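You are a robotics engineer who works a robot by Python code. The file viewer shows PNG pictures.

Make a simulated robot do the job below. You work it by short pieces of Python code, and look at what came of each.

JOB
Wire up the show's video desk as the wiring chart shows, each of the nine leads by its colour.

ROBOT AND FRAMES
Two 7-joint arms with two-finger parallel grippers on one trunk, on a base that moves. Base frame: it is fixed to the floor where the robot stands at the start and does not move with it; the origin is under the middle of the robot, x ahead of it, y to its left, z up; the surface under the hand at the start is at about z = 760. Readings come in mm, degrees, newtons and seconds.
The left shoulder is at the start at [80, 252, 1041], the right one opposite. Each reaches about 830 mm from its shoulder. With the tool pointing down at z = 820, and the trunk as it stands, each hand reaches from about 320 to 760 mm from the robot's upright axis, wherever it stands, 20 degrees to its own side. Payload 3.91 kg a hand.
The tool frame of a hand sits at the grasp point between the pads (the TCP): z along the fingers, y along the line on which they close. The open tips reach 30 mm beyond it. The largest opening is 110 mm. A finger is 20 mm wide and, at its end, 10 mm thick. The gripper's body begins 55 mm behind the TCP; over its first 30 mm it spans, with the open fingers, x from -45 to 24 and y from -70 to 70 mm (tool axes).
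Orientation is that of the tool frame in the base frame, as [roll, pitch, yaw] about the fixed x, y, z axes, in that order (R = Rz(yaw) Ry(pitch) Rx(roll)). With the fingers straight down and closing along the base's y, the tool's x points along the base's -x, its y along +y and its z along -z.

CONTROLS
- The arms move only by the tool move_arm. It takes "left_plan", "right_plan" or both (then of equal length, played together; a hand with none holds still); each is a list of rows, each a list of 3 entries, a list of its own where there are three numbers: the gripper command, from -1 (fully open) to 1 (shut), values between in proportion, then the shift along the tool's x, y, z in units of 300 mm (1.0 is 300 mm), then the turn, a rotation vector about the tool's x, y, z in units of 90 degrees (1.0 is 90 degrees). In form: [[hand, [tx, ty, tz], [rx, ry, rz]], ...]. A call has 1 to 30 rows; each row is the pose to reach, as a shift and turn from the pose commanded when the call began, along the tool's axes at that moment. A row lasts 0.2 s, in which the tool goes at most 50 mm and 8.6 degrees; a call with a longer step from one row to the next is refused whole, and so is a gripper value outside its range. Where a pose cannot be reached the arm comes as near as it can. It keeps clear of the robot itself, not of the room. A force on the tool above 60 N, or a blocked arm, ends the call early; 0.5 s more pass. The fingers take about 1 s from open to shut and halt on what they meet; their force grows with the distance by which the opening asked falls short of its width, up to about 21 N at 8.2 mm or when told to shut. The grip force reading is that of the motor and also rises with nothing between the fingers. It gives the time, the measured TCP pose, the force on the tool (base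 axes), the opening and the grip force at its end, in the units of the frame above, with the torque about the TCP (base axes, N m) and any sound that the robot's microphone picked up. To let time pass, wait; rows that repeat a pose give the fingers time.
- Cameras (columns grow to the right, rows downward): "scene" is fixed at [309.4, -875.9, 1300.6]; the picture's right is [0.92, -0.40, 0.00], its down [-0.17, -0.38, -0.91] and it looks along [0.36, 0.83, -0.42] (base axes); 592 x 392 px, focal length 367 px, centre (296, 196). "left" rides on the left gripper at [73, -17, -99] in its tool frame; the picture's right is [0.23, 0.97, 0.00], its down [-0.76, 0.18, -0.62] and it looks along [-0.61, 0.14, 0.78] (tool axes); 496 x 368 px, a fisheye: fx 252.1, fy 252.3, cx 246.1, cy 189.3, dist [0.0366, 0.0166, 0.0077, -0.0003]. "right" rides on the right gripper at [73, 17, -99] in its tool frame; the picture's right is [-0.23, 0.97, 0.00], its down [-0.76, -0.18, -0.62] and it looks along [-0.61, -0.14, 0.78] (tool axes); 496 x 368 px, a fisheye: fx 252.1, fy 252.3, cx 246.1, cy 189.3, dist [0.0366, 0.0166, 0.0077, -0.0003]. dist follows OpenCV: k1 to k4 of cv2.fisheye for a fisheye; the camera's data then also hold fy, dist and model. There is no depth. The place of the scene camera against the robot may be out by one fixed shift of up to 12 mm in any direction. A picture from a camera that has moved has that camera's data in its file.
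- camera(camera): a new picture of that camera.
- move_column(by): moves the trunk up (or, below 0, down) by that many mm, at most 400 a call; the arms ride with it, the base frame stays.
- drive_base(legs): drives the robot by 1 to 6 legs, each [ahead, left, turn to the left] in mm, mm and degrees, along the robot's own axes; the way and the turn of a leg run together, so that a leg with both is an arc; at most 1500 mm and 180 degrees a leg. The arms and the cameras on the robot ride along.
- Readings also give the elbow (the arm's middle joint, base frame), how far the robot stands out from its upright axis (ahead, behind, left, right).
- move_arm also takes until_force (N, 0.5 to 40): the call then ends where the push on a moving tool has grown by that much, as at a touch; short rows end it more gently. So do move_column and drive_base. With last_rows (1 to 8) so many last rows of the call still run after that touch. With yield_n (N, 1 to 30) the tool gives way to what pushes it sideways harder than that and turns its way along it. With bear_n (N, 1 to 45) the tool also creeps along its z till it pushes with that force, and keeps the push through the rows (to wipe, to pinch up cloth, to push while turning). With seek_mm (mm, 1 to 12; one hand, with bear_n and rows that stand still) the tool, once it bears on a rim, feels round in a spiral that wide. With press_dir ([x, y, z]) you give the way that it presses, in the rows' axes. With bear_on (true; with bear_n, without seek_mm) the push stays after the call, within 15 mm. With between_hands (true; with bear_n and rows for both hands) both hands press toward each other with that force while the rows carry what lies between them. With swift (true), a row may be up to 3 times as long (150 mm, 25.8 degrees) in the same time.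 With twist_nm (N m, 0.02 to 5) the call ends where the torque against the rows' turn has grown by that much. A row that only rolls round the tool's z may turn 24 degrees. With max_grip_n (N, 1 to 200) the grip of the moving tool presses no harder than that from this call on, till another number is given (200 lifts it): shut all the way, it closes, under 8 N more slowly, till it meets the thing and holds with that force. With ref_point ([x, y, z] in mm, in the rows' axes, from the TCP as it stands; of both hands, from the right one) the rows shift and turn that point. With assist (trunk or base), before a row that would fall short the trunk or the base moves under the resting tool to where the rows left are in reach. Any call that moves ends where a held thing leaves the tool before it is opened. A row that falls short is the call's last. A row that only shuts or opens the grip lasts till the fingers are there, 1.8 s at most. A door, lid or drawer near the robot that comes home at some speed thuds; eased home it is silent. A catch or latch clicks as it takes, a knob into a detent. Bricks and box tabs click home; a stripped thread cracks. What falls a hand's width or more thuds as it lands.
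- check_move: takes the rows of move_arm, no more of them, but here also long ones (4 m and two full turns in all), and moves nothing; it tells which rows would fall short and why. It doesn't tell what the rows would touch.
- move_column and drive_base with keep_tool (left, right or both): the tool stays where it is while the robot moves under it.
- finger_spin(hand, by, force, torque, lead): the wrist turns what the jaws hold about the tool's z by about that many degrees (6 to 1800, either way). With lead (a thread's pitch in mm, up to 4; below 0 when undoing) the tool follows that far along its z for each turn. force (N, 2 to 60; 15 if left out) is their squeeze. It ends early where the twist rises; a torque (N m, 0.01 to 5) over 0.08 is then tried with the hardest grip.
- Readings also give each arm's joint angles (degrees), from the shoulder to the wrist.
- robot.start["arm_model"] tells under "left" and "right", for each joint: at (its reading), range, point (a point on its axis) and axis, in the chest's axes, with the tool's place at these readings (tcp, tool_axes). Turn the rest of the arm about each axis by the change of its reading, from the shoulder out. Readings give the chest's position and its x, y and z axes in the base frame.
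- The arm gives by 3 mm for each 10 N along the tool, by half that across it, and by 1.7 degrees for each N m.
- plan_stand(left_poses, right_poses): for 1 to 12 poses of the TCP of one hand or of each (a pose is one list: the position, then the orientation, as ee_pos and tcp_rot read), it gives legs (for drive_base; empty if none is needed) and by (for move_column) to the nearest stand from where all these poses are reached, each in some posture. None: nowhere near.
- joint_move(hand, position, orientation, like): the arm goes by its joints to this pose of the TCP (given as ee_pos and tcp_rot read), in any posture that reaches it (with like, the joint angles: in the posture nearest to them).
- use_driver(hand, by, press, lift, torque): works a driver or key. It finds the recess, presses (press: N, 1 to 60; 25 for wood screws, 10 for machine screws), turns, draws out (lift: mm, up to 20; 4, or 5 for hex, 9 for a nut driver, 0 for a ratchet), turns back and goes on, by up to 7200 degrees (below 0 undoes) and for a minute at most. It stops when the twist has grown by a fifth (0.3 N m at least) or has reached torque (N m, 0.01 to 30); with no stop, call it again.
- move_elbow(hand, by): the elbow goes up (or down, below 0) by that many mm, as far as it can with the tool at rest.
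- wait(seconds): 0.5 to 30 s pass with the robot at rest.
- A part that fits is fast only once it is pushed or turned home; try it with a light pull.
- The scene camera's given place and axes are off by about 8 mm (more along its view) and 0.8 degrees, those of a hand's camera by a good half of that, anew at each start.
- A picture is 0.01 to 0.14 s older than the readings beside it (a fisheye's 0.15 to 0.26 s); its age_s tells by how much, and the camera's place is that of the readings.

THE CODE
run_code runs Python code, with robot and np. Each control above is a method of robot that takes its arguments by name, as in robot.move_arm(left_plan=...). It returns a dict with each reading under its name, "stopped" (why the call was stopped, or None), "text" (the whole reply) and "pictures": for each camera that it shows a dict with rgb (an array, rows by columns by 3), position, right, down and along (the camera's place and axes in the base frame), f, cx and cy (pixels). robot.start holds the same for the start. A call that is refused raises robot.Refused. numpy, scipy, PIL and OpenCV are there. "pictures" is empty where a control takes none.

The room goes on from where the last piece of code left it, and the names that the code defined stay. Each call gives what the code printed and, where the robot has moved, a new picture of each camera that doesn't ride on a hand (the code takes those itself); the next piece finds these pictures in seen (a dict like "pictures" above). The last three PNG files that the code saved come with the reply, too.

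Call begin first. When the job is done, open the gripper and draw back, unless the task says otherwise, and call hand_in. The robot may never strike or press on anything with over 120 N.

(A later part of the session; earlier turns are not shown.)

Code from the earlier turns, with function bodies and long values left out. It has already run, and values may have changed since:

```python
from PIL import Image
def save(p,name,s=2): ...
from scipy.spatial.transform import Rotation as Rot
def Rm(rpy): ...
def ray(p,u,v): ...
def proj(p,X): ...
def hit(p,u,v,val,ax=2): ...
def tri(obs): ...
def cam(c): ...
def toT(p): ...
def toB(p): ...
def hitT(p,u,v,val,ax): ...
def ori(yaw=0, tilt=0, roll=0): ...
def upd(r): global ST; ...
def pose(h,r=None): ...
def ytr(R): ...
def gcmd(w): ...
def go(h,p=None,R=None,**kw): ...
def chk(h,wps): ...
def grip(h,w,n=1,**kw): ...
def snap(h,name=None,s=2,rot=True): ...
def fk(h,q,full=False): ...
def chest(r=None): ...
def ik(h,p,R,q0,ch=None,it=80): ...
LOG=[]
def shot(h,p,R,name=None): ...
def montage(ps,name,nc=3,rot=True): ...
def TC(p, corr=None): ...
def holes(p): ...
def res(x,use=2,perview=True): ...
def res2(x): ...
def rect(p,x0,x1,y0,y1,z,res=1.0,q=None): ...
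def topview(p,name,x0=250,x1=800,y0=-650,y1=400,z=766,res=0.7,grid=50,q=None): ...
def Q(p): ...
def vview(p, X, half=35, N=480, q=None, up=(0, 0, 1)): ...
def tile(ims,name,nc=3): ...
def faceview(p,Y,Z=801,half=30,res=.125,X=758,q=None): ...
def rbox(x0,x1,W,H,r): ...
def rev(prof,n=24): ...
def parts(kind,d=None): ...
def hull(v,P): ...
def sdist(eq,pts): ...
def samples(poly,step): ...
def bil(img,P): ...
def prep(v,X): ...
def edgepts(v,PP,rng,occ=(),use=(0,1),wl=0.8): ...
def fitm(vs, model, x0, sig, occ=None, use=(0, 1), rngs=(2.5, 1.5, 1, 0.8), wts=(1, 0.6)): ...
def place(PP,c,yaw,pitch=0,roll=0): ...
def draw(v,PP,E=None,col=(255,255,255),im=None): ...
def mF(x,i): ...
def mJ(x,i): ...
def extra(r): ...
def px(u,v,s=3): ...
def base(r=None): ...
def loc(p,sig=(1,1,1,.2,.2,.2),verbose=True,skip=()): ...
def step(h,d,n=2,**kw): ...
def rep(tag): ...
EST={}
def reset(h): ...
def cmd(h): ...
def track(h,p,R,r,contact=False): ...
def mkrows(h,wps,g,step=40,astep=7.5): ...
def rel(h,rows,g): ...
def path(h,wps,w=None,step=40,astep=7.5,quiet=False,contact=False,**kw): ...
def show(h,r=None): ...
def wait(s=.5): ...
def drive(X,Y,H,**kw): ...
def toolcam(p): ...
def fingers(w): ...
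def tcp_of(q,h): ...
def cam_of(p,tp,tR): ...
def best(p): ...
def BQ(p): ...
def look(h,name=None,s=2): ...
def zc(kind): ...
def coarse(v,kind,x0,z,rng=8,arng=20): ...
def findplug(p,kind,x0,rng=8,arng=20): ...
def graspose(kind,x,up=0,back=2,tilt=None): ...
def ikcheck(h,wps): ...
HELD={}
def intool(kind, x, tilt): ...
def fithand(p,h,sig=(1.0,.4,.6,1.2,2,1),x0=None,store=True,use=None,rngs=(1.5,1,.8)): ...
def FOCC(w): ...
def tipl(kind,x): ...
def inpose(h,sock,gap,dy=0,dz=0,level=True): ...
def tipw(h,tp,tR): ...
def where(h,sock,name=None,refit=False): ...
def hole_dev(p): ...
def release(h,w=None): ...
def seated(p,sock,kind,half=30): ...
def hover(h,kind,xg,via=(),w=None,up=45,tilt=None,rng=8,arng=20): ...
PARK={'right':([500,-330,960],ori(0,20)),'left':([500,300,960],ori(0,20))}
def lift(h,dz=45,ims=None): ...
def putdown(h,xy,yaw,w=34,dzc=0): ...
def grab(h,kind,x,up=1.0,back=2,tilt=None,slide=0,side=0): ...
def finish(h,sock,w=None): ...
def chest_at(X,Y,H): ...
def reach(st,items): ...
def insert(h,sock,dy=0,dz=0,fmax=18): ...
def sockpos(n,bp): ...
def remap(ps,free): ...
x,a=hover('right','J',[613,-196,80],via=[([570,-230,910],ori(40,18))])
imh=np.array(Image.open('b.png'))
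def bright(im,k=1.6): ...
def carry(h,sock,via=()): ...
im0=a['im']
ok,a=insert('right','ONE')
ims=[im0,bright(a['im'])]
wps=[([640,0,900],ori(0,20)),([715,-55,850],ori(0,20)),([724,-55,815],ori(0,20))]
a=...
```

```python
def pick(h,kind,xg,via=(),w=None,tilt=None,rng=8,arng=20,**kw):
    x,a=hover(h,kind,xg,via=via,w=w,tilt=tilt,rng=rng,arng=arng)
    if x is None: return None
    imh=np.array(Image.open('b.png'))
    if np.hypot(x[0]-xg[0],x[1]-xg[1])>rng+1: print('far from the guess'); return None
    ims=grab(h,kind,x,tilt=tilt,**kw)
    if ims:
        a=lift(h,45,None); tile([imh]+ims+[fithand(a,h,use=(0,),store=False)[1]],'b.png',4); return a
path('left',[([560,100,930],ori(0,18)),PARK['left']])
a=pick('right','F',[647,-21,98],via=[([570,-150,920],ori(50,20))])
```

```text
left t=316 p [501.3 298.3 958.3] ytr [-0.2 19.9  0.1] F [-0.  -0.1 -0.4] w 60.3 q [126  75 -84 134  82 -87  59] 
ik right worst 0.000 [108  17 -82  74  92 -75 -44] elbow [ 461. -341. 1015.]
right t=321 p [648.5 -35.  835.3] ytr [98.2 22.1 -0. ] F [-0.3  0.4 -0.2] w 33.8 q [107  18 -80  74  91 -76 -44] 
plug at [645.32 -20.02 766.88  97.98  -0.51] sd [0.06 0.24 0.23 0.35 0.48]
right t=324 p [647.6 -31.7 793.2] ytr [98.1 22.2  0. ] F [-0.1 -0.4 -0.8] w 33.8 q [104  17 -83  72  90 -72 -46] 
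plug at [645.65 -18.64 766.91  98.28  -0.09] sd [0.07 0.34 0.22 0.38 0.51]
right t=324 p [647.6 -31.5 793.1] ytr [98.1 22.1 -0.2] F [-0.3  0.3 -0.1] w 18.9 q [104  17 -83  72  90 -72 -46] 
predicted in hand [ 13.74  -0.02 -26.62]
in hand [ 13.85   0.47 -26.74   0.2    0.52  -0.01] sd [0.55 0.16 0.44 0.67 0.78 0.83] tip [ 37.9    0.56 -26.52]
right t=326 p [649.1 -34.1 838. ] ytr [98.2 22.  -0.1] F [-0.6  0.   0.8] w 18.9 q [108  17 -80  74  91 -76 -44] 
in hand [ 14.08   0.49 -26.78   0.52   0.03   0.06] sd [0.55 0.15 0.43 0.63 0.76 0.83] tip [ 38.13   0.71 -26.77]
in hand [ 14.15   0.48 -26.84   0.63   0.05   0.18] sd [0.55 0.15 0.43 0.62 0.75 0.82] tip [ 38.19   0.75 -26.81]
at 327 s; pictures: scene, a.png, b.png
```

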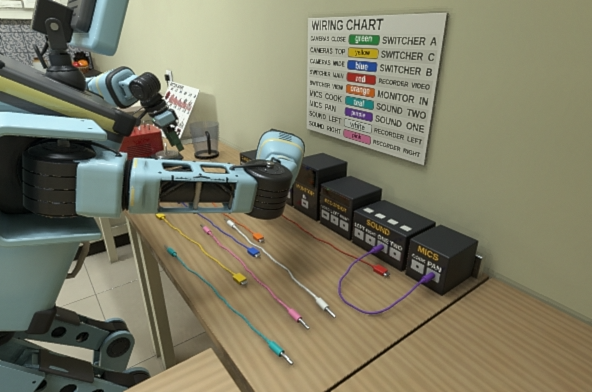

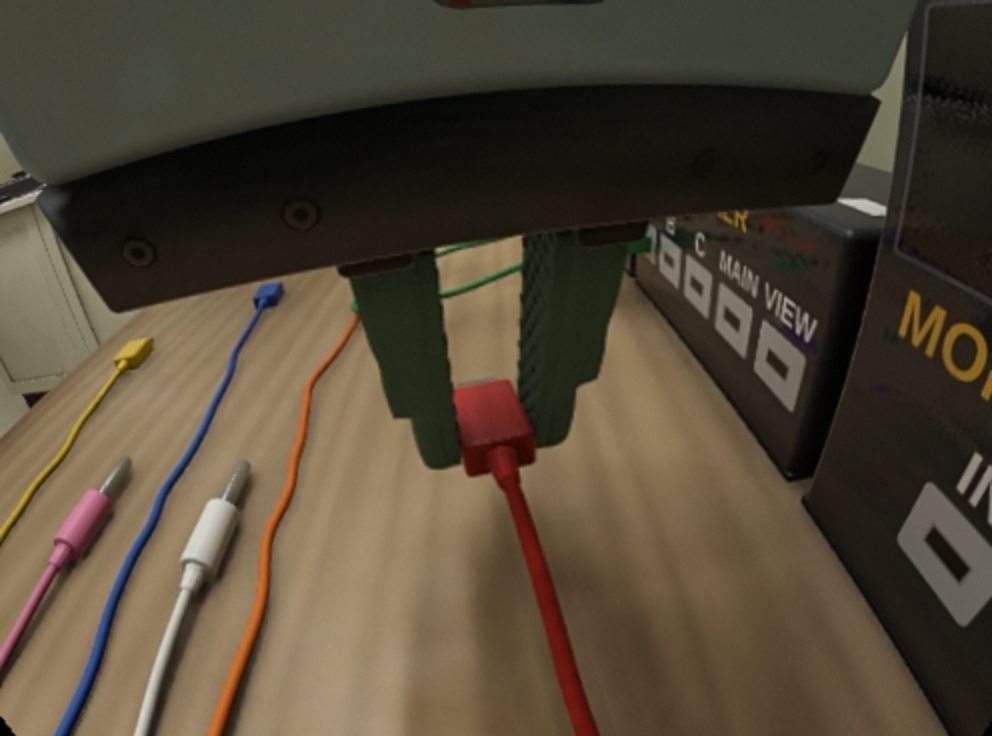

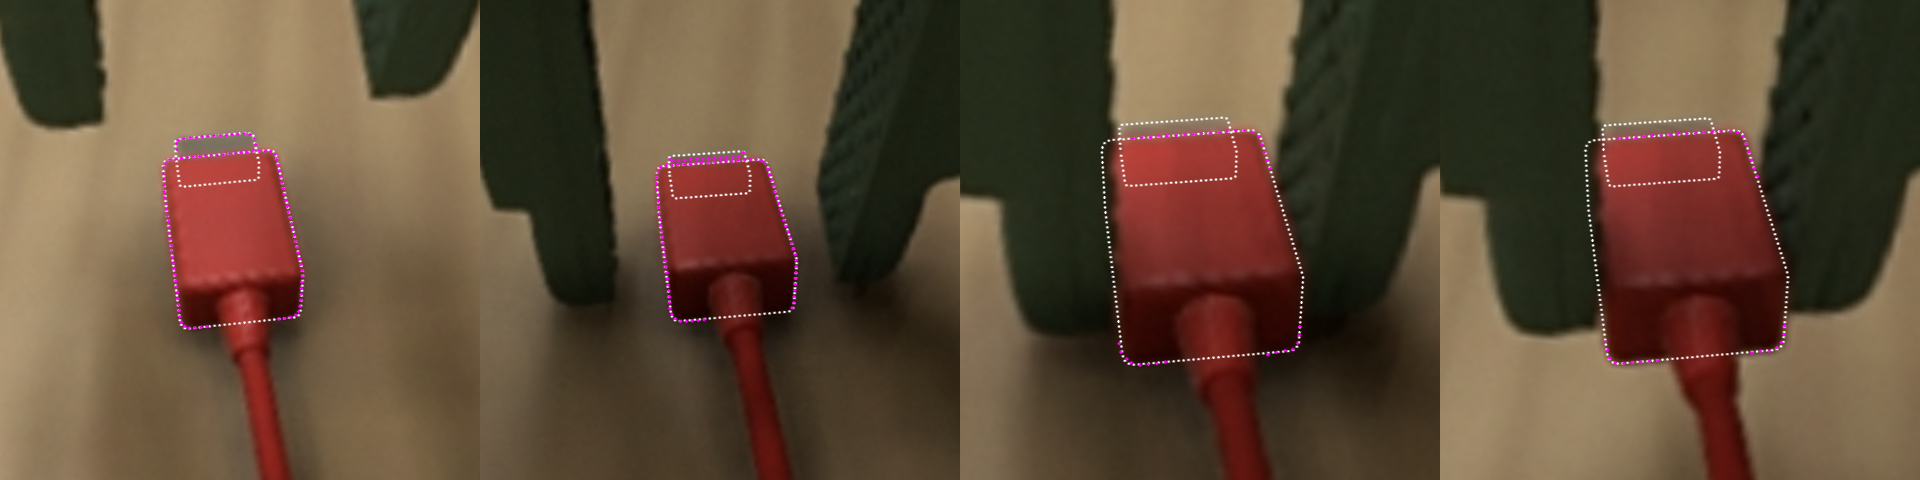

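```python
def plugin(h,sock,via=(),dz=None,w=None):
    a=carry(h,sock,via=via)
    if a is None: return
    im0=a['im']; kind=HELD[h]['kind']
    ok,a=insert(h,sock,dz=(0.4 if kind=='F' else 0.2) if dz is None else dz); ims=[im0,bright(a['im'])]
    if ok: ims.append(bright(finish(h,sock,w)))
    tile(ims,'b.png',3); return ok
plugin('right','MAIN',via=[([600,95,835],ori(100,22)),([610,90,840],ori(55,22)),([650,60,842],ori(15,22))])
```

```text
ik right worst 0.000 [111  -4 -87  59  59 -78  67] elbow [ 466. -215. 1023.]
right t=333 p [702.   43.8 828.6] ytr [-0.7 22.1  0. ] F [0.1 0.1 0.5] w 18.9 q [110  -4 -87  59  59 -78  67] 
in hand [ 14.04   0.36 -26.73   0.32   0.78  -0.12] sd [0.44 0.14 0.35 0.6  0.7  0.82] tip [ 38.09   0.5  -26.4 ]
loc ['B', 'IN', 'VIDEO', 'RLEFT', 'RRIGHT'] rms 0.04 dcam [ 0.35 -0.35  0.01  0.02 -0.06 -0.02] tool true-read [-0.13  0.29 -0.33]
tip-socket seen [-3.51 -0.41 -0.3 ] read [-3.49  0.49 -0.13] cmd [-3.89  0.14  0.29] F [ 0.1 -0.2 -0.1] w 18.9
tip-socket seen [ 1.68 -0.09 -0.45] read [ 1.32  0.61 -0.45] cmd [2.   0.45 0.49] F [-0.6  0.7 -0.1] w 18.9
tip-socket seen [ 2.77  0.13 -0.45] read [ 2.54  0.57 -0.44] cmd [4.   0.45 0.49] F [-1.9  0.6 -0.6] w 18.9
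tip-socket seen [ 3.74 -0.25 -0.47] read [ 4.57  0.76 -0.25] cmd [6.   0.45 0.49] F [-4.3  0.3 -0.5] w 18.9
tip-socket seen [ 5.52  0.   -0.51] read [6.17 0.24 0.35] cmd [8.   0.45 0.49] F [-8.1 -0.9 -0.1] w 18.9
tip-socket seen [ 5.99  0.1  -0.49] read [ 6.88  0.29 -0.57] cmd [10.    0.45  0.49] F [-10.2  -0.9  -2.2] w 19.0
tip-socket seen [ 8.39  0.35 -0.57] read [ 8.28  0.8  -0.48] cmd [12.    0.45  0.49] F [-8.6 -0.9 -0.4] w 19.0
   >> heard: snap
tip-socket seen [ 9.96  0.26 -0.53] read [10.41  0.33  0.32] cmd [14.    0.45  0.49] F [-8.9 -0.1 -0.3] w 19.0
tip-socket seen [10.38  0.34 -0.62] read [10.52  0.93 -0.  ] cmd [16.    0.45  0.49] F [-14.8  -1.5   0.1] w 19.0
tip-socket seen [10.34  0.31 -0.56] read [10.01  0.93 -0.06] cmd [18.    0.45  0.49] F [-16.7  -1.3  -1.8] w 19.0
tip-socket seen [10.71  0.28 -0.52] read [11.48  0.45 -0.42] cmd [20.    0.45  0.49] F [-23.   -4.4   0.1] w 19.0
in hand [ 13.59   0.53 -26.79   0.54   1.46   0.12] sd [0.55 0.16 0.44 0.69 0.8  0.83] tip [ 37.63   0.76 -26.18]
tip-socket seen [10.26  0.55 -0.27] read [11.08  0.69 -0.19] cmd [19.55  0.71  0.72] F [-22.6  -3.8   0. ] w 19.0
seated
right t=349 p [732.3  45.6 827.5] ytr [-0.2 20.8  0.2] F [-7.3 -0.3 -1.3] w 19.0 q [110 -10 -85  44  61 -75  57] 
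right t=353 p [709.6  45.8 877.9] ytr [-0.5 21.1  0. ] F [-0.5 -0.2 -0.2] w 28.1 q [114  -5 -83  57  61 -83  63] 
loc ['TOP', 'B', 'C', 'IN', 'VIDEO', 'RLEFT', 'RRIGHT'] rms 0.16 dcam [-1.08  0.41 -0.61 -0.02  0.07 -0.12] tool true-read [-0.51 -0.9   0.62]
MAIN gap -0.1 [ 0.34  0.03  0.56 -1.77  1.36] sd 0.4
at 353 s; pictures: scene, a.png, b.png
```

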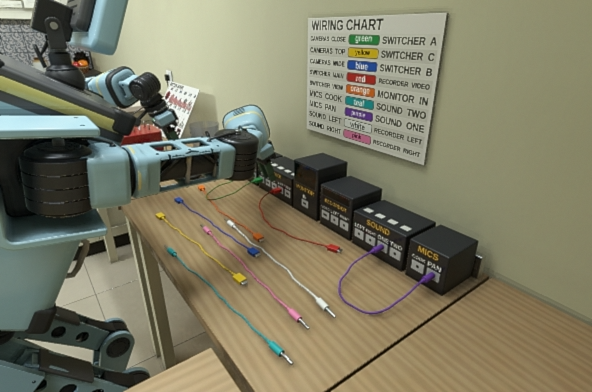

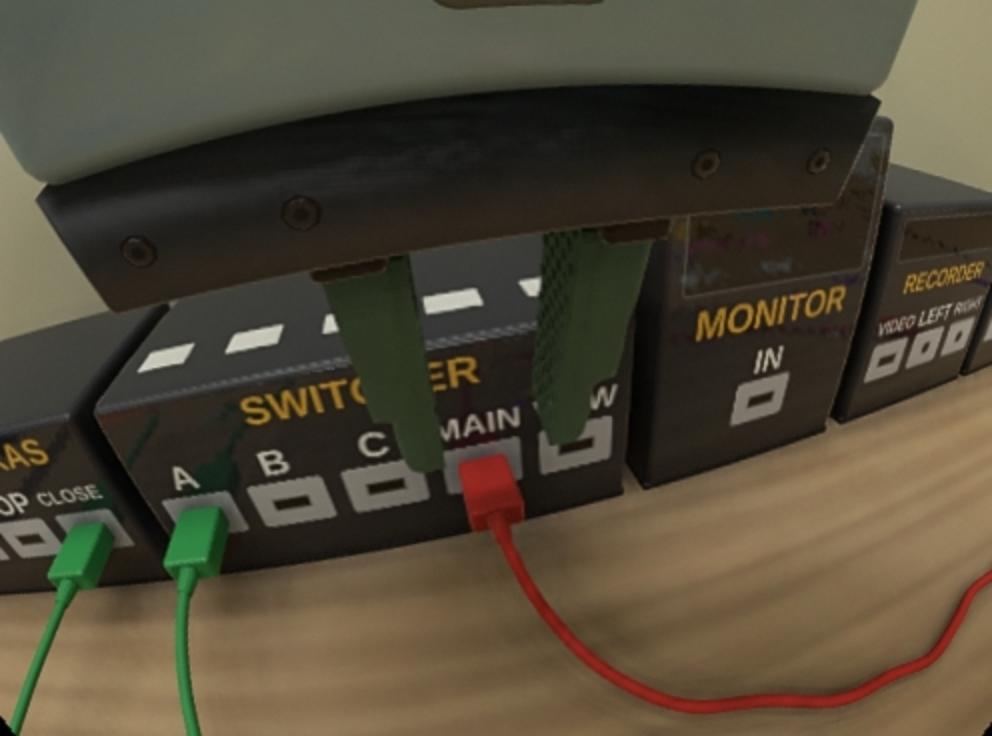

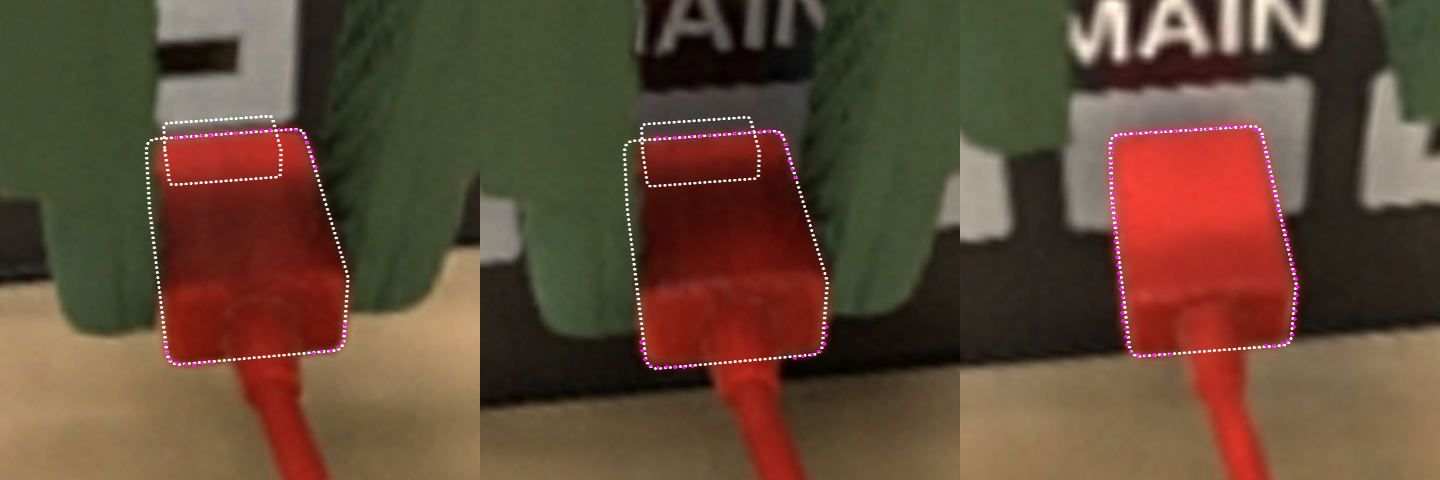

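```python
path('right',[([660,20,910],ori(0,20)),([570,-260,910],ori(0,15))],w=110)
b=look('right','a.png'); topview(b,'b.png',500,780,-480,-30,res=.4,grid=20,q=BQ(b));
```

```text
right t=356 p [ 568.4 -259.5  912. ] ytr [ 0.  15.4  0.1] F [0.  0.1 0.6] w 110.1 q [111  54 -76 119  74 -92  63]
at 356 s; pictures: scene, a.png, b.png
```

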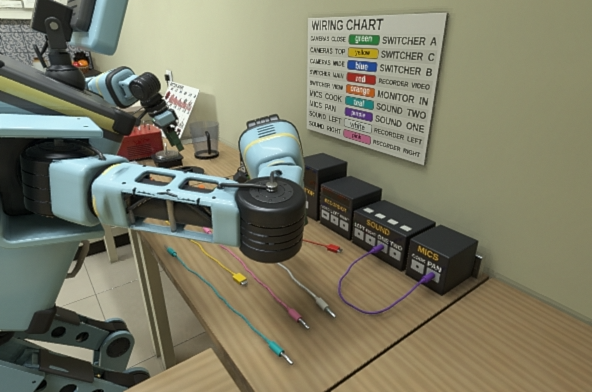

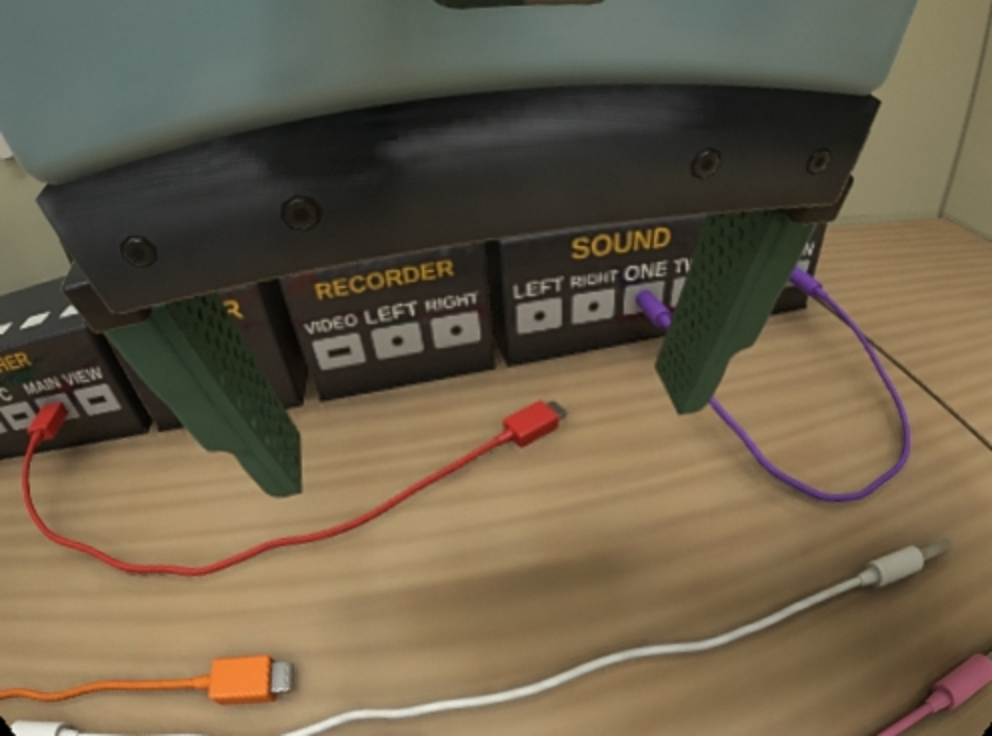

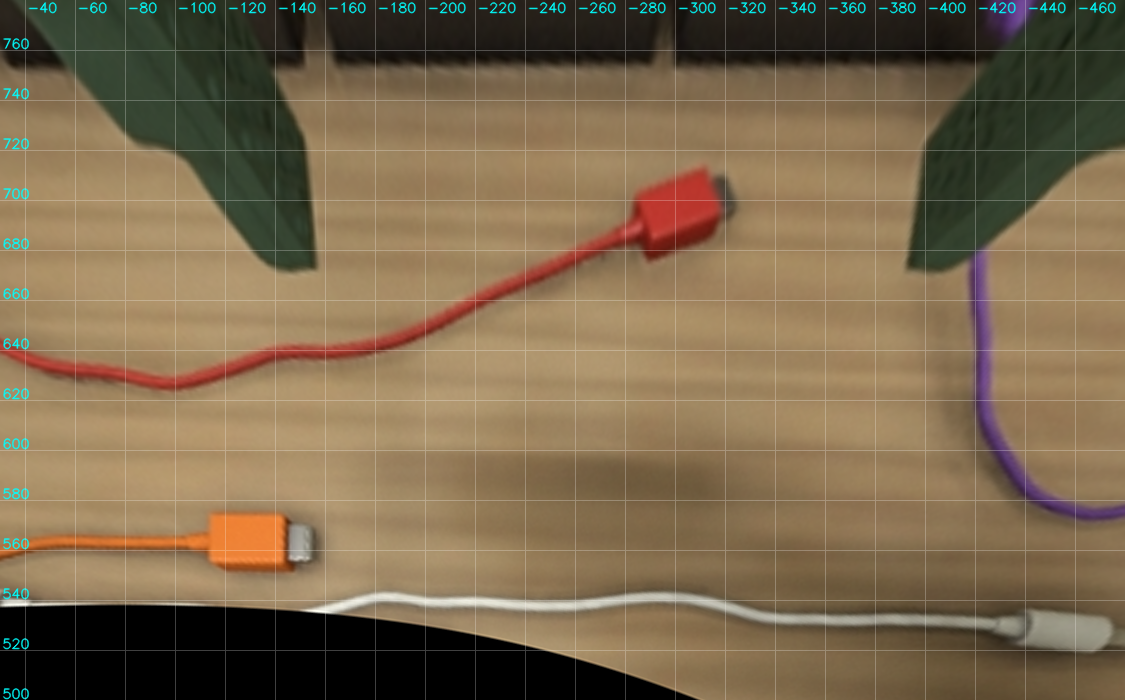

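```python
grip('right',34)
a=pick('right','F',[694,-301,-70],via=[([620,-280,910],ori(-60,22))])
```

```text
right t=357 p [ 568.8 -259.2  912. ] ytr [-0.1 15.3  0. ] F [ 0.1  0.1 -0. ] w 33.5 q [111  53 -76 119  74 -92  63] 
ik right worst 0.000 [ 108   33  -81   80   59 -100  115] elbow [ 432. -424. 1019.]
right t=360 p [ 688.5 -287.9  837.7] ytr [-70.1  22.    0. ] F [ 0.2  0.7 -0.5] w 33.5 q [112  33 -88  80  64 -96 117] 
plug at [ 692.82 -299.9   766.86  -69.11   -0.32] sd [0.08 0.23 0.23 0.35 0.49]
right t=363 p [ 688.8 -287.7  792.7] ytr [-69.1  22.    0. ] F [-0.  -0.2 -0.8] w 33.5 q [109  32 -90  78  61 -91 117] 
plug at [ 692.79 -300.17  766.92  -68.57   -0.65] sd [0.1  0.31 0.22 0.38 0.45]
right t=364 p [ 688.6 -287.6  793. ] ytr [-69.1  22.    0. ] F [-0.1  0.2 -0.1] w 19.1 q [109  32 -90  78  61 -91 117] 
predicted in hand [ 13.05  -0.01 -25.75]
in hand [ 13.3    0.4  -25.91   0.74  -0.29  -0.13] sd [0.55 0.15 0.43 0.65 0.75 0.83] tip [ 37.35   0.72 -26.03]
right t=366 p [ 688.  -287.9  839.3] ytr [-69.1  22.    0. ] F [ 0.1 -0.7  0.1] w 19.1 q [112  33 -88  80  63 -96 116] 
in hand [ 13.44   0.51 -25.96   1.05  -0.51  -0.17] sd [0.55 0.15 0.43 0.64 0.75 0.83] tip [ 37.48   0.95 -26.17]
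in hand [ 13.49   0.53 -26.     1.16  -0.53  -0.15] sd [0.55 0.15 0.43 0.63 0.74 0.82] tip [ 37.54   1.02 -26.22]
at 366 s; pictures: scene, a.png, b.png
```

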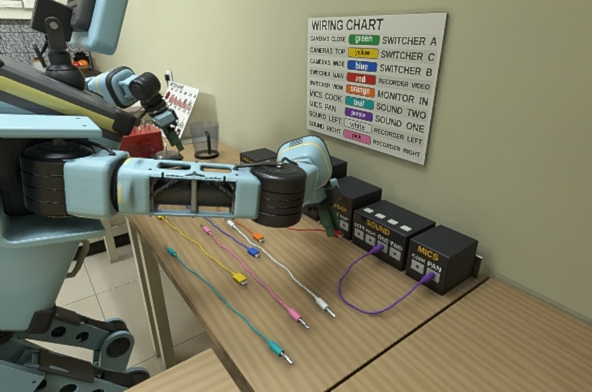

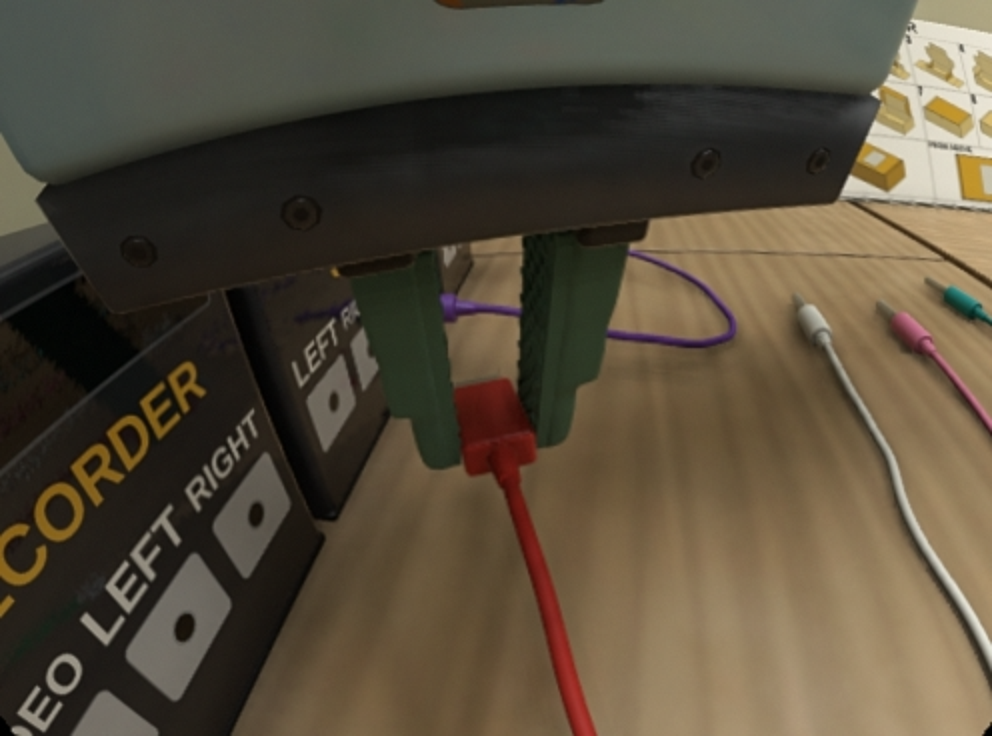

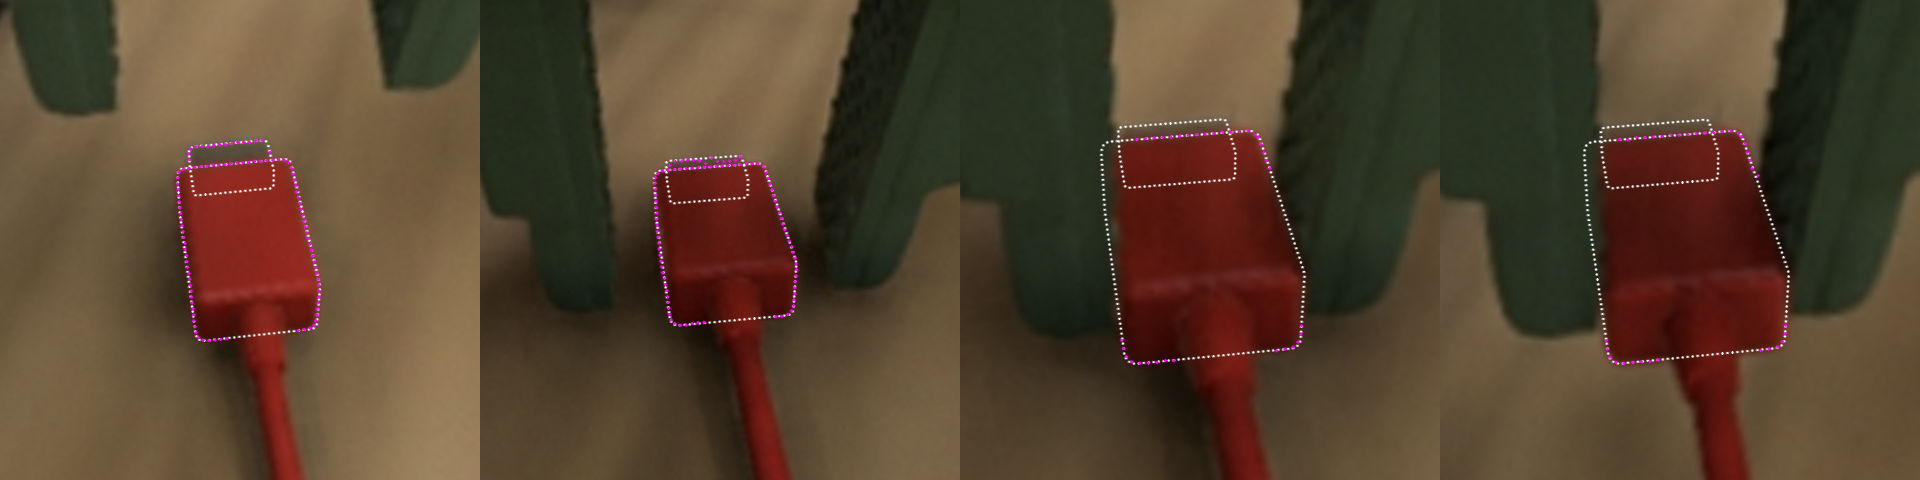

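```python
plugin('right','VIDEO',via=[([660,-270,842],ori(-65,22)),([660,-215,842],ori(-25,22))],dz=0)
```

```text
ik right worst 0.000 [112  32 -91  89  63 -73  61] elbow [ 435. -424. 1037.]
right t=370 p [ 701.4 -188.3  826.9] ytr [-1.  22.4  0. ] F [-0.2 -0.2  0.6] w 18.7 q [113  33 -92  89  64 -72  62] 
in hand [ 13.43   0.42 -25.86   0.25   0.51  -0.24] sd [0.44 0.14 0.35 0.61 0.69 0.81] tip [ 37.48   0.52 -25.65]
loc ['IN', 'RRIGHT', 'SLEFT', 'SRIGHT', 'COOK'] rms 0.10 dcam [ 0.01  0.55 -1.   -0.07 -0.02  0.03] tool true-read [-0.54 -0.    1.1 ]
tip-socket seen [-4.7  -0.49 -0.2 ] read [-3.53  0.61 -0.37] cmd [-3.85  0.12 -0.17] F [-0.1  0.   0. ] w 18.7
tip-socket seen [ 0.67  0.49 -0.17] read [ 1.25  1.5  -0.52] cmd [ 2.    0.55 -0.08] F [-0.1 -0.   0.2] w 18.7
tip-socket seen [ 2.31  0.6  -0.23] read [ 3.24  1.71 -0.17] cmd [ 4.    0.55 -0.08] F [-2.3 -0.6  1.8] w 18.7
tip-socket seen [ 3.31  0.36 -0.2 ] read [3.61 0.62 0.03] cmd [ 6.    0.55 -0.08] F [-5.6 -0.   0.3] w 18.7
tip-socket seen [ 4.32  0.2  -0.21] read [ 4.63  1.21 -0.55] cmd [ 8.    0.55 -0.08] F [-7.1 -0.3  0.2] w 18.7
tip-socket seen [ 5.3   0.27 -0.23] read [5.87 0.62 0.26] cmd [10.    0.55 -0.08] F [-10.1  -1.4   1.2] w 18.7
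tip-socket seen [ 6.04  0.27 -0.24] read [5.93 0.59 0.03] cmd [12.    0.55 -0.08] F [-12.8  -2.5   1.4] w 18.7
   >> heard: snap
tip-socket seen [ 9.54  0.18 -0.32] read [10.24  0.02 -0.62] cmd [14.    0.55 -0.08] F [-9.2 -0.2  1.4] w 18.7
tip-socket seen [ 9.81  0.21 -0.35] read [10.75  0.56 -0.87] cmd [16.    0.55 -0.08] F [-14.3  -0.7   1.5] w 18.7
tip-socket seen [ 9.94  0.24 -0.28] read [10.96  1.05 -0.35] cmd [18.    0.55 -0.08] F [-17.5  -2.5   3.2] w 18.7
tip-socket seen [ 9.99  0.26 -0.29] read [10.97  1.08 -0.41] cmd [11.07  1.07  0.19] F [-21.5  -2.6   3.7] w 18.7
in hand [ 12.99   0.54 -25.89   0.37   1.12  -0.07] sd [0.55 0.16 0.44 0.67 0.78 0.82] tip [ 37.04   0.7  -25.42]
tip-socket seen [ 9.56  0.44 -0.05] read [10.53  1.26 -0.17] cmd [10.63  1.25  0.43] F [-21.2  -2.8   4. ] w 18.7
seated
right t=385 p [ 732.9 -185.9  827.9] ytr [-0.1 21.   0.2] F [-9.1 -0.9  0.5] w 18.7 q [112  28 -90  78  66 -72  54] 
right t=389 p [ 710.7 -186.5  876. ] ytr [-0.  21.1  0.1] F [ 0.3  0.6 -0.5] w 28.2 q [116  32 -87  87  68 -78  57] 
loc ['VIEW', 'IN', 'RRIGHT', 'SLEFT', 'SRIGHT', 'TWO', 'COOK'] rms 0.24 dcam [-0.25  0.76  0.13 -0.07  0.08  0.07] tool true-read [ 0.53 -0.26  0.7 ]
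VIDEO gap 0.6 [ 0.41 -0.   -0.08 -1.78  0.67] sd 0.41
at 390 s; pictures: scene, a.png, b.png
```

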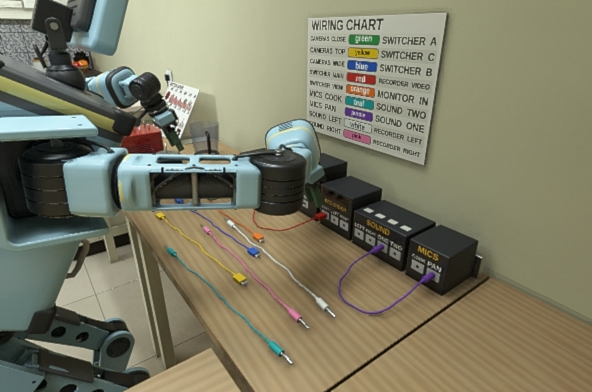

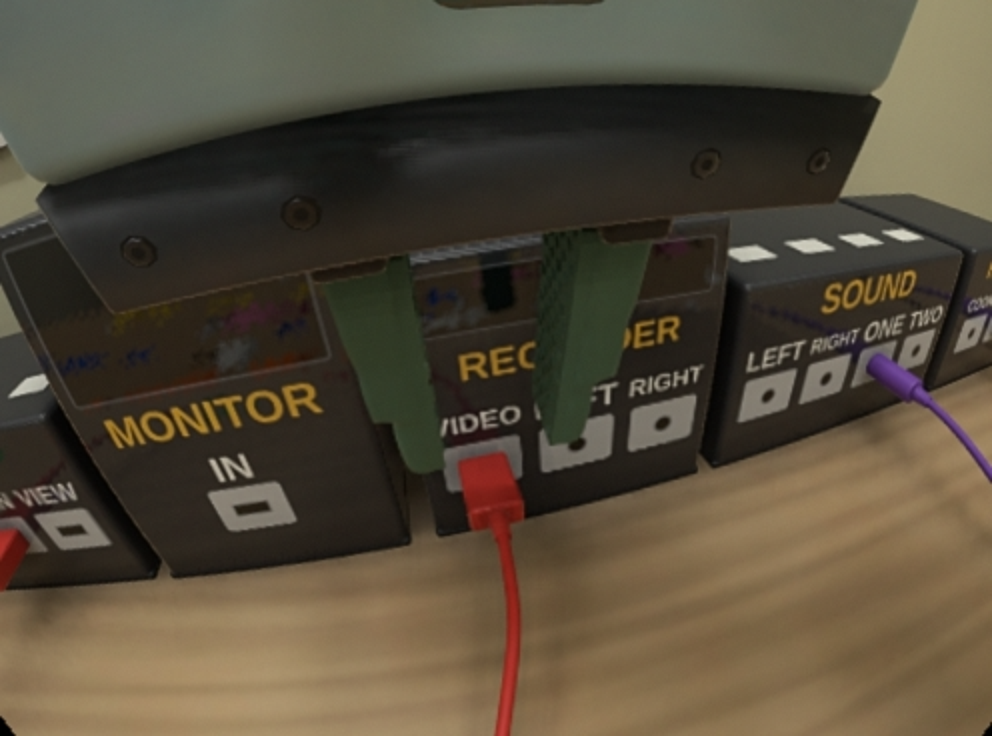

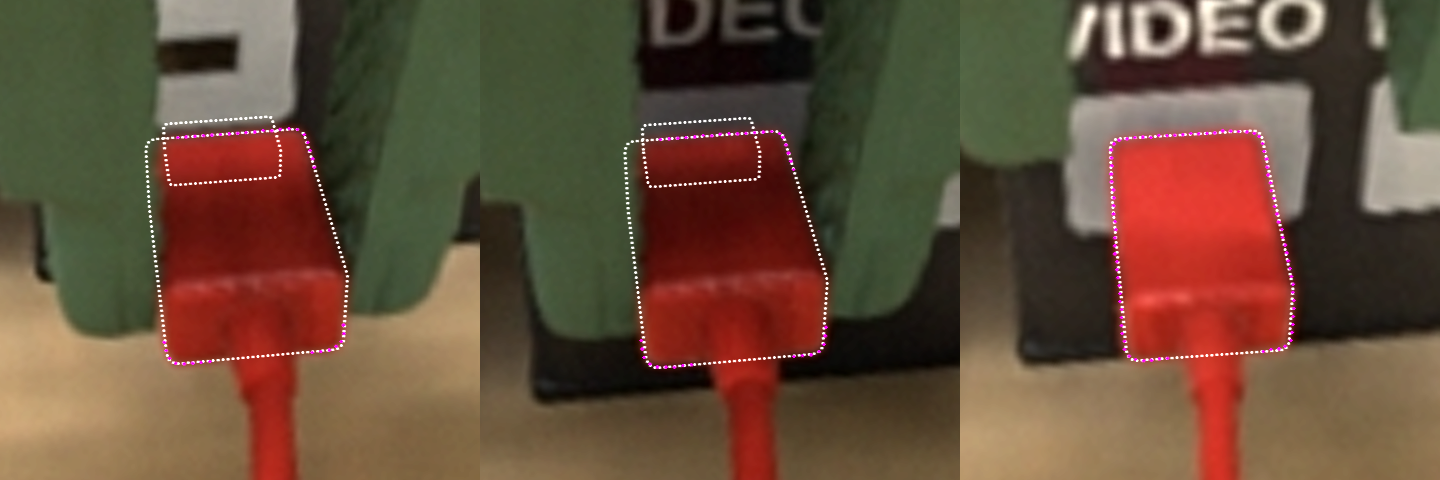

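```python
def cmd(h):
    if h not in EST: reset(h)
    p,R=pose(h)
    if np.linalg.norm(p-EST[h][0])>15: print('cmd reset'); reset(h)
    return EST[h][0],EST[h][1]
def track(h,p,R,r,contact=False):
    pm,Rm_=pose(h)
    if r['stopped'] or 'out of reach' in r['text'] or np.linalg.norm(pm-p)>(15 if contact else 6): reset(h); return
    if contact: EST[h]=[p,R,EST[h][2]]; return
    v=EST[h][2]+.04; K=v/(v+1)
    EST[h]=[p+K*(pm-p),R@Rot.from_rotvec(K*Rot.from_matrix(R.T@Rm_).as_rotvec()).as_matrix(),v*(1-K)]
insert.__defaults__=(0,0,16.5)
ps=[LOG[-1]]
path('right',[([670,-270,880],ori(0,25))],w=110); ps.append(look('right'))
go('right',[650,-420,875],ori(-10,28)); ps.append(look('right'))
go('right',[650,-100,875],ori(5,28)); ps.append(look('right'))
go('right',[640,10,875],ori(25,28)); ps.append(look('right'))
go('right',[500,-100,930],ori(0,8)); b=look('right'); ps.append(b); topview(b,'b.png',440,780,-350,150,res=.45,grid=50,q=BQ(b));
go('right',*PARK['right'])
path('left',[([650,250,880],ori(0,25))],w=110); ps.append(look('left'))
go('left',[650,110,880],ori(-10,25)); ps.append(look('left'))
go('left',[490,200,930],ori(0,8)); a=look('left'); ps.append(a); topview(a,'a.png',440,780,-80,400,res=.45,grid=50,q=BQ(a));
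remap(ps,['CAM','SW','REC','SND','MIC'])
```

```text
right t=391 p [ 668.1 -270.6  879.3] ytr [-0.1 25.4 -0.1] F [ 0.6 -0.2  0.4] w 109.9 q [115  49 -87 103  64 -75  57] 
right t=393 p [ 649.1 -419.3  877.8] ytr [-9.9 28.1  0.1] F [0.3 0.2 0.5] w 109.9 q [114  67 -87 104  65 -68  52] 
right t=395 p [ 648.7 -100.5  874.6] ytr [ 4.8 28.1 -0.1] F [ 0.  -0.8 -0.5] w 109.9 q [115  27 -89 102  58 -80  72] 
right t=397 p [640.6   8.3 873.2] ytr [24.9 28.1 -0.1] F [ 0.1 -0.3 -0.3] w 109.9 q [115  14 -90  93  60 -73  58] 
right t=399 p [500.6 -98.9 928.8] ytr [-0.3  8.4  0.3] F [-0.2  0.2  0.4] w 109.9 q [119  29 -82 120  84 -97  90] 
right t=401 p [ 502.9 -327.9  961. ] ytr [ 0.3 19.8  0. ] F [-0.8  0.6 -0.5] w 109.9 q [118  73 -74 134  81 -90  60] 
left t=402 p [647.2 248.7 878.7] ytr [ 0. 25.  0.] F [ 0.3  0.5 -0.9] w 109.8 q [123  53 -97 108  68 -71  60] 
left t=404 p [650.2 108.6 880.2] ytr [-10.   24.9   0.4] F [-0.5  0.2 -0.1] w 109.8 q [122  34 -96 103  67 -73  64] 
left t=406 p [491.6 200.6 928.7] ytr [ 0.   8.2 -0.1] F [ 0.1  0.2 -0.1] w 109.8 q [129  55 -92 130  89 -89  75] 
CAM moved [ 0.28 -1.1   0.43] sd [0.38 0.25 0.17] n 6
SW moved [ 0.92 -0.17  0.08] sd [0.18 0.13 0.09] n 13
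REC moved [ 0.15  0.44 -0.06] sd [0.18 0.15 0.15] n 8
SND moved [ 0.61 -0.3   0.26] sd [0.3  0.21 0.07] n 9
MIC moved [ 0.44 -0.99 -0.02] sd [0.49 0.29 0.7 ] n 3
rms 0.01854899882365822
at 406 s; pictures: scene, b.png, a.png
```

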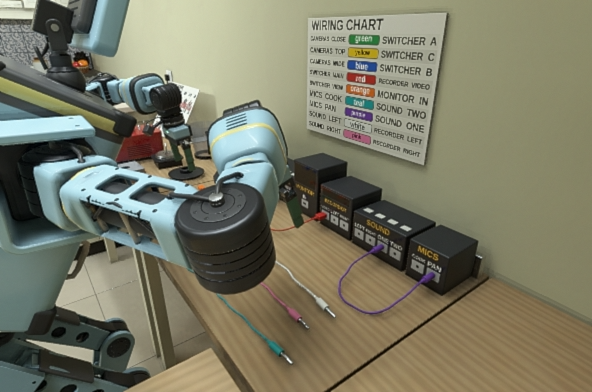

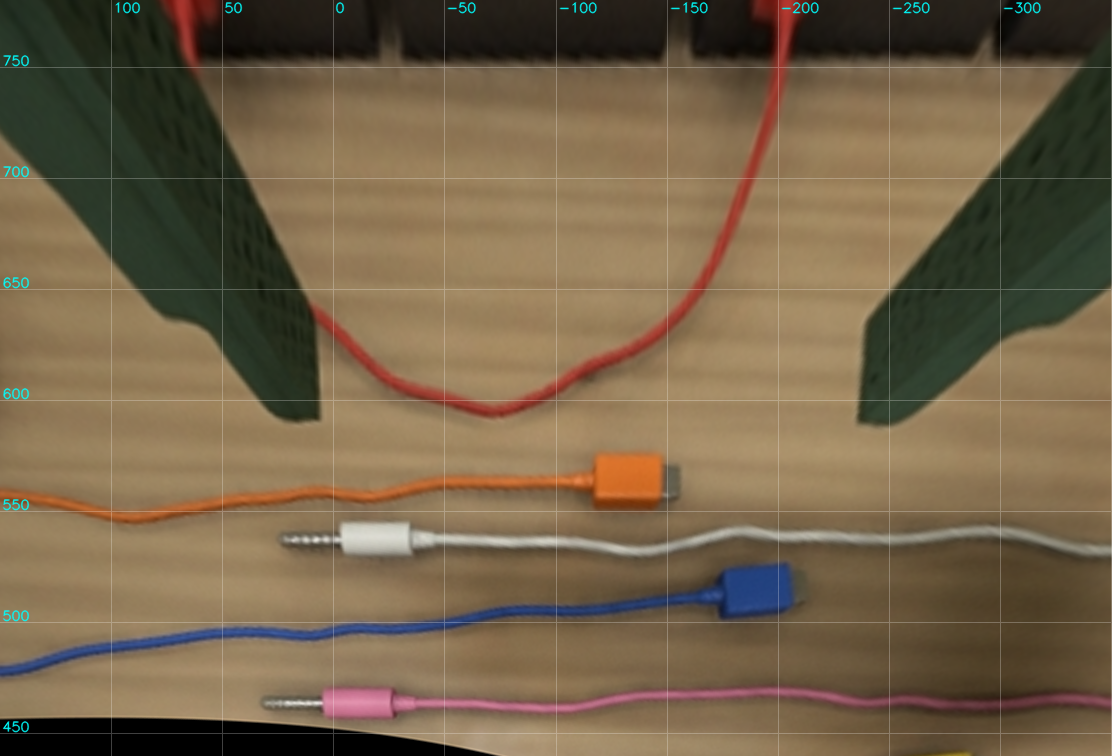

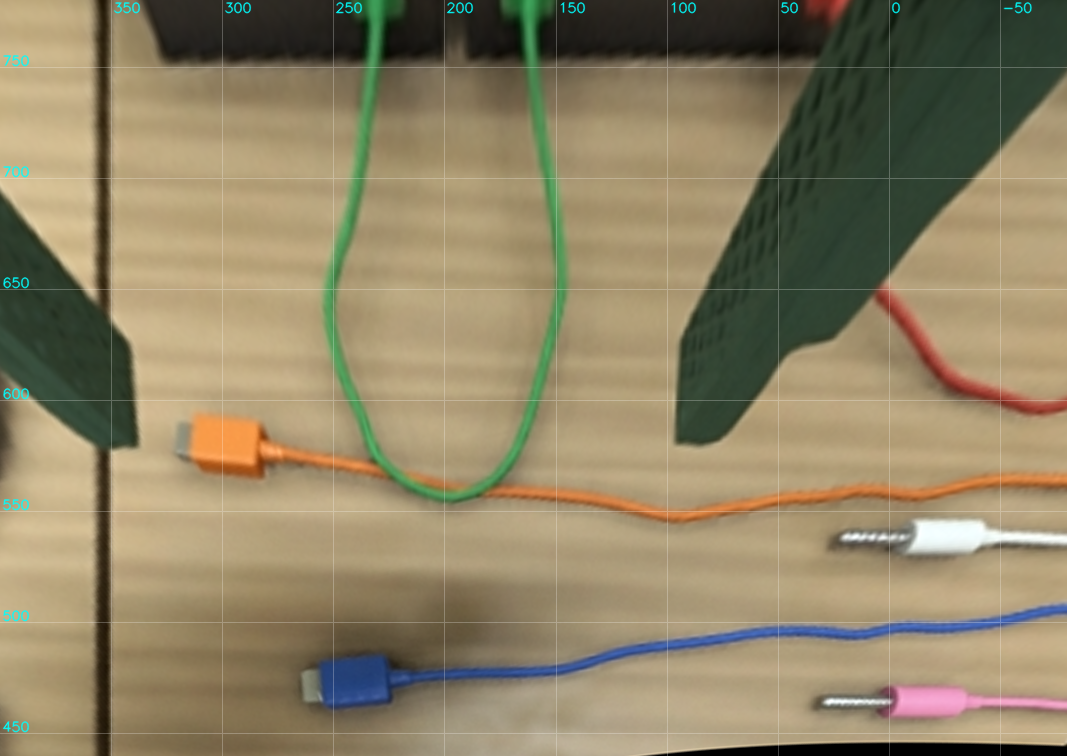

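```python
grip('left',34)
a=pick('left','F',[578,297,85],via=[([540,260,910],ori(45,18))])
```

```text
left t=407 p [492.  200.5 928.8] ytr [ 0.2  8.1 -0.1] F [ 0.  -0.1  0.1] w 34.4 q [129  55 -92 130  89 -89  75] 
ik left worst 0.000 [ 120   47 -100  106   74  -98  145] elbow [ 391.  457. 1071.]
left t=411 p [576.4 284.  836.1] ytr [85.3 22.  -0.1] F [ 0.1 -0.6 -0.7] w 34.4 q [ 118   47 -100  106   73  -98  145] 
plug at [575.75 297.98 766.93  83.22  -0.03] sd [0.06 0.24 0.23 0.38 0.49]
left t=413 p [574.6 285.5 794.3] ytr [83.5 21.9 -0.3] F [-0.7  0.2  0.4] w 34.4 q [ 116   47 -103  105   69  -93  145] 
plug at [576.15 297.89 766.95  83.22  -0.18] sd [0.06 0.31 0.22 0.37 0.47]
left t=414 p [574.4 285.4 794.5] ytr [83.3 21.9 -0.3] F [-0.   0.5  0.3] w 19.0 q [ 116   47 -103  105   69  -93  145] 
predicted in hand [ 13.27  -1.49 -27.67]
in hand [ 13.06   0.42 -27.46  -0.13   0.61   0.02] sd [0.55 0.17 0.44 0.7  0.77 0.8 ] tip [ 37.11   0.37 -27.2 ]
left t=416 p [573.1 285.3 838.5] ytr [83.3 21.9 -0.3] F [-0.2 -0.6  0.2] w 19.0 q [ 119   48 -100  107   73  -98  144] 
in hand [ 13.25   0.42 -27.51  -0.4    0.47   0.03] sd [0.53 0.16 0.43 0.68 0.75 0.8 ] tip [ 37.3    0.25 -27.31]
in hand [ 13.36   0.42 -27.58  -0.53   0.46  -0.02] sd [0.53 0.16 0.43 0.68 0.76 0.8 ] tip [ 37.41   0.2  -27.39]
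at 417 s; pictures: scene, a.png, b.png
```

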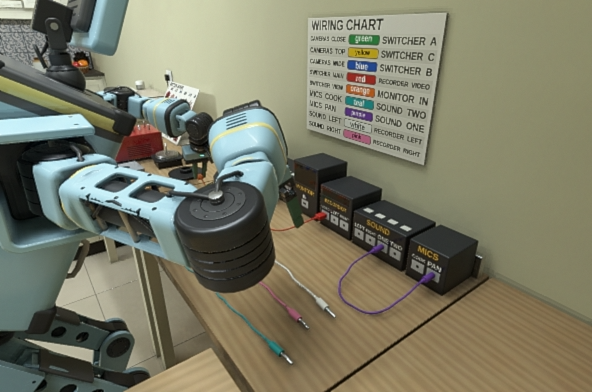

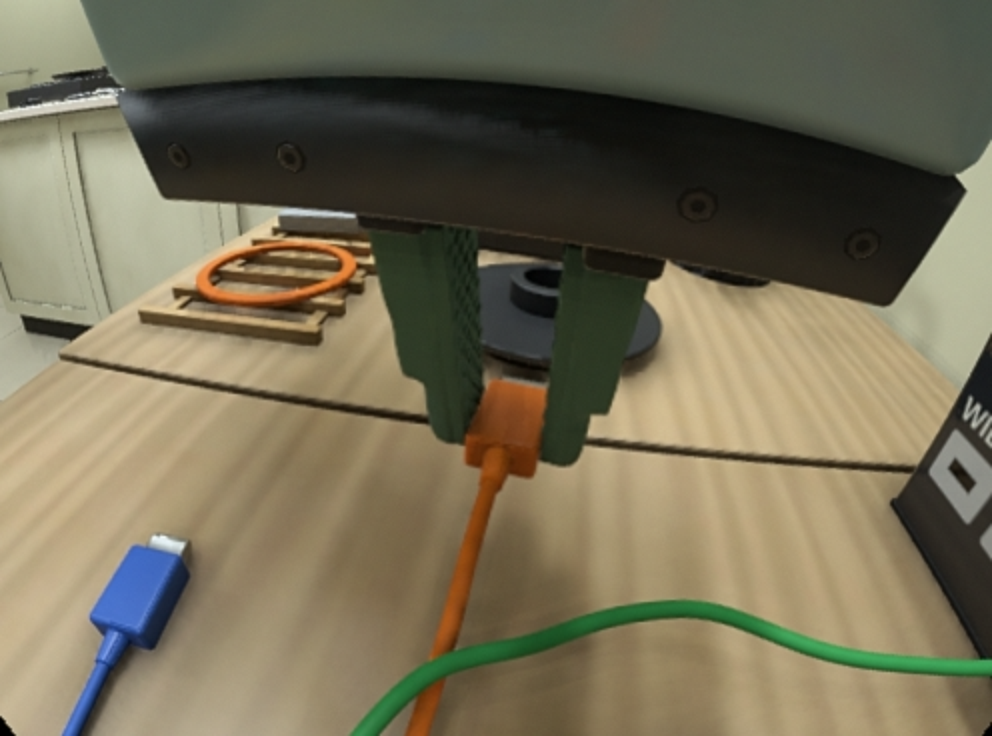

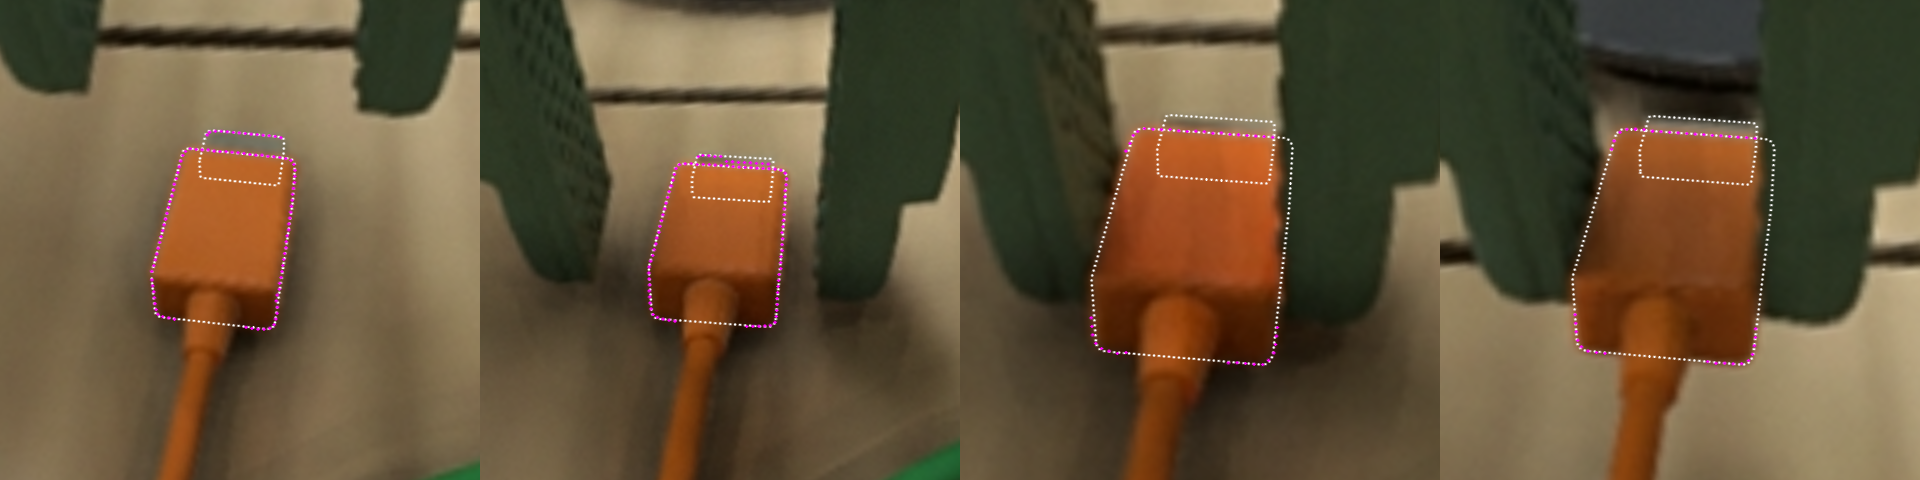

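```python
go('left',[510,278,825],ori(90,22),step=12)
c=look('left','c.png')
x,a=hover('right','F',[563,-132,-90],via=[([560,-200,920],ori(-45,22))],w=28)
```

```text
left t=418 p [510.7 277.9 825.6] ytr [90.1 22.1  0.2] F [-0.1 -0.6  0. ] w 19.0 q [ 118   51 -101  119   74 -100  159] 
ik right worst 0.001 [ 111   17  -89   94   75 -110  166] elbow [ 465. -340. 1023.]
right t=423 p [ 562.2 -117.6  836.2] ytr [-90.   21.9   0. ] F [-0.1  0.6  0.2] w 28.0 q [ 122   16 -103   94   85  -99  168] 
plug at [ 563.21 -134.55  766.97  -92.24   -0.1 ] sd [0.07 0.24 0.23 0.35 0.55]
at 423 s; pictures: scene, c.png, a.png, b.png
```

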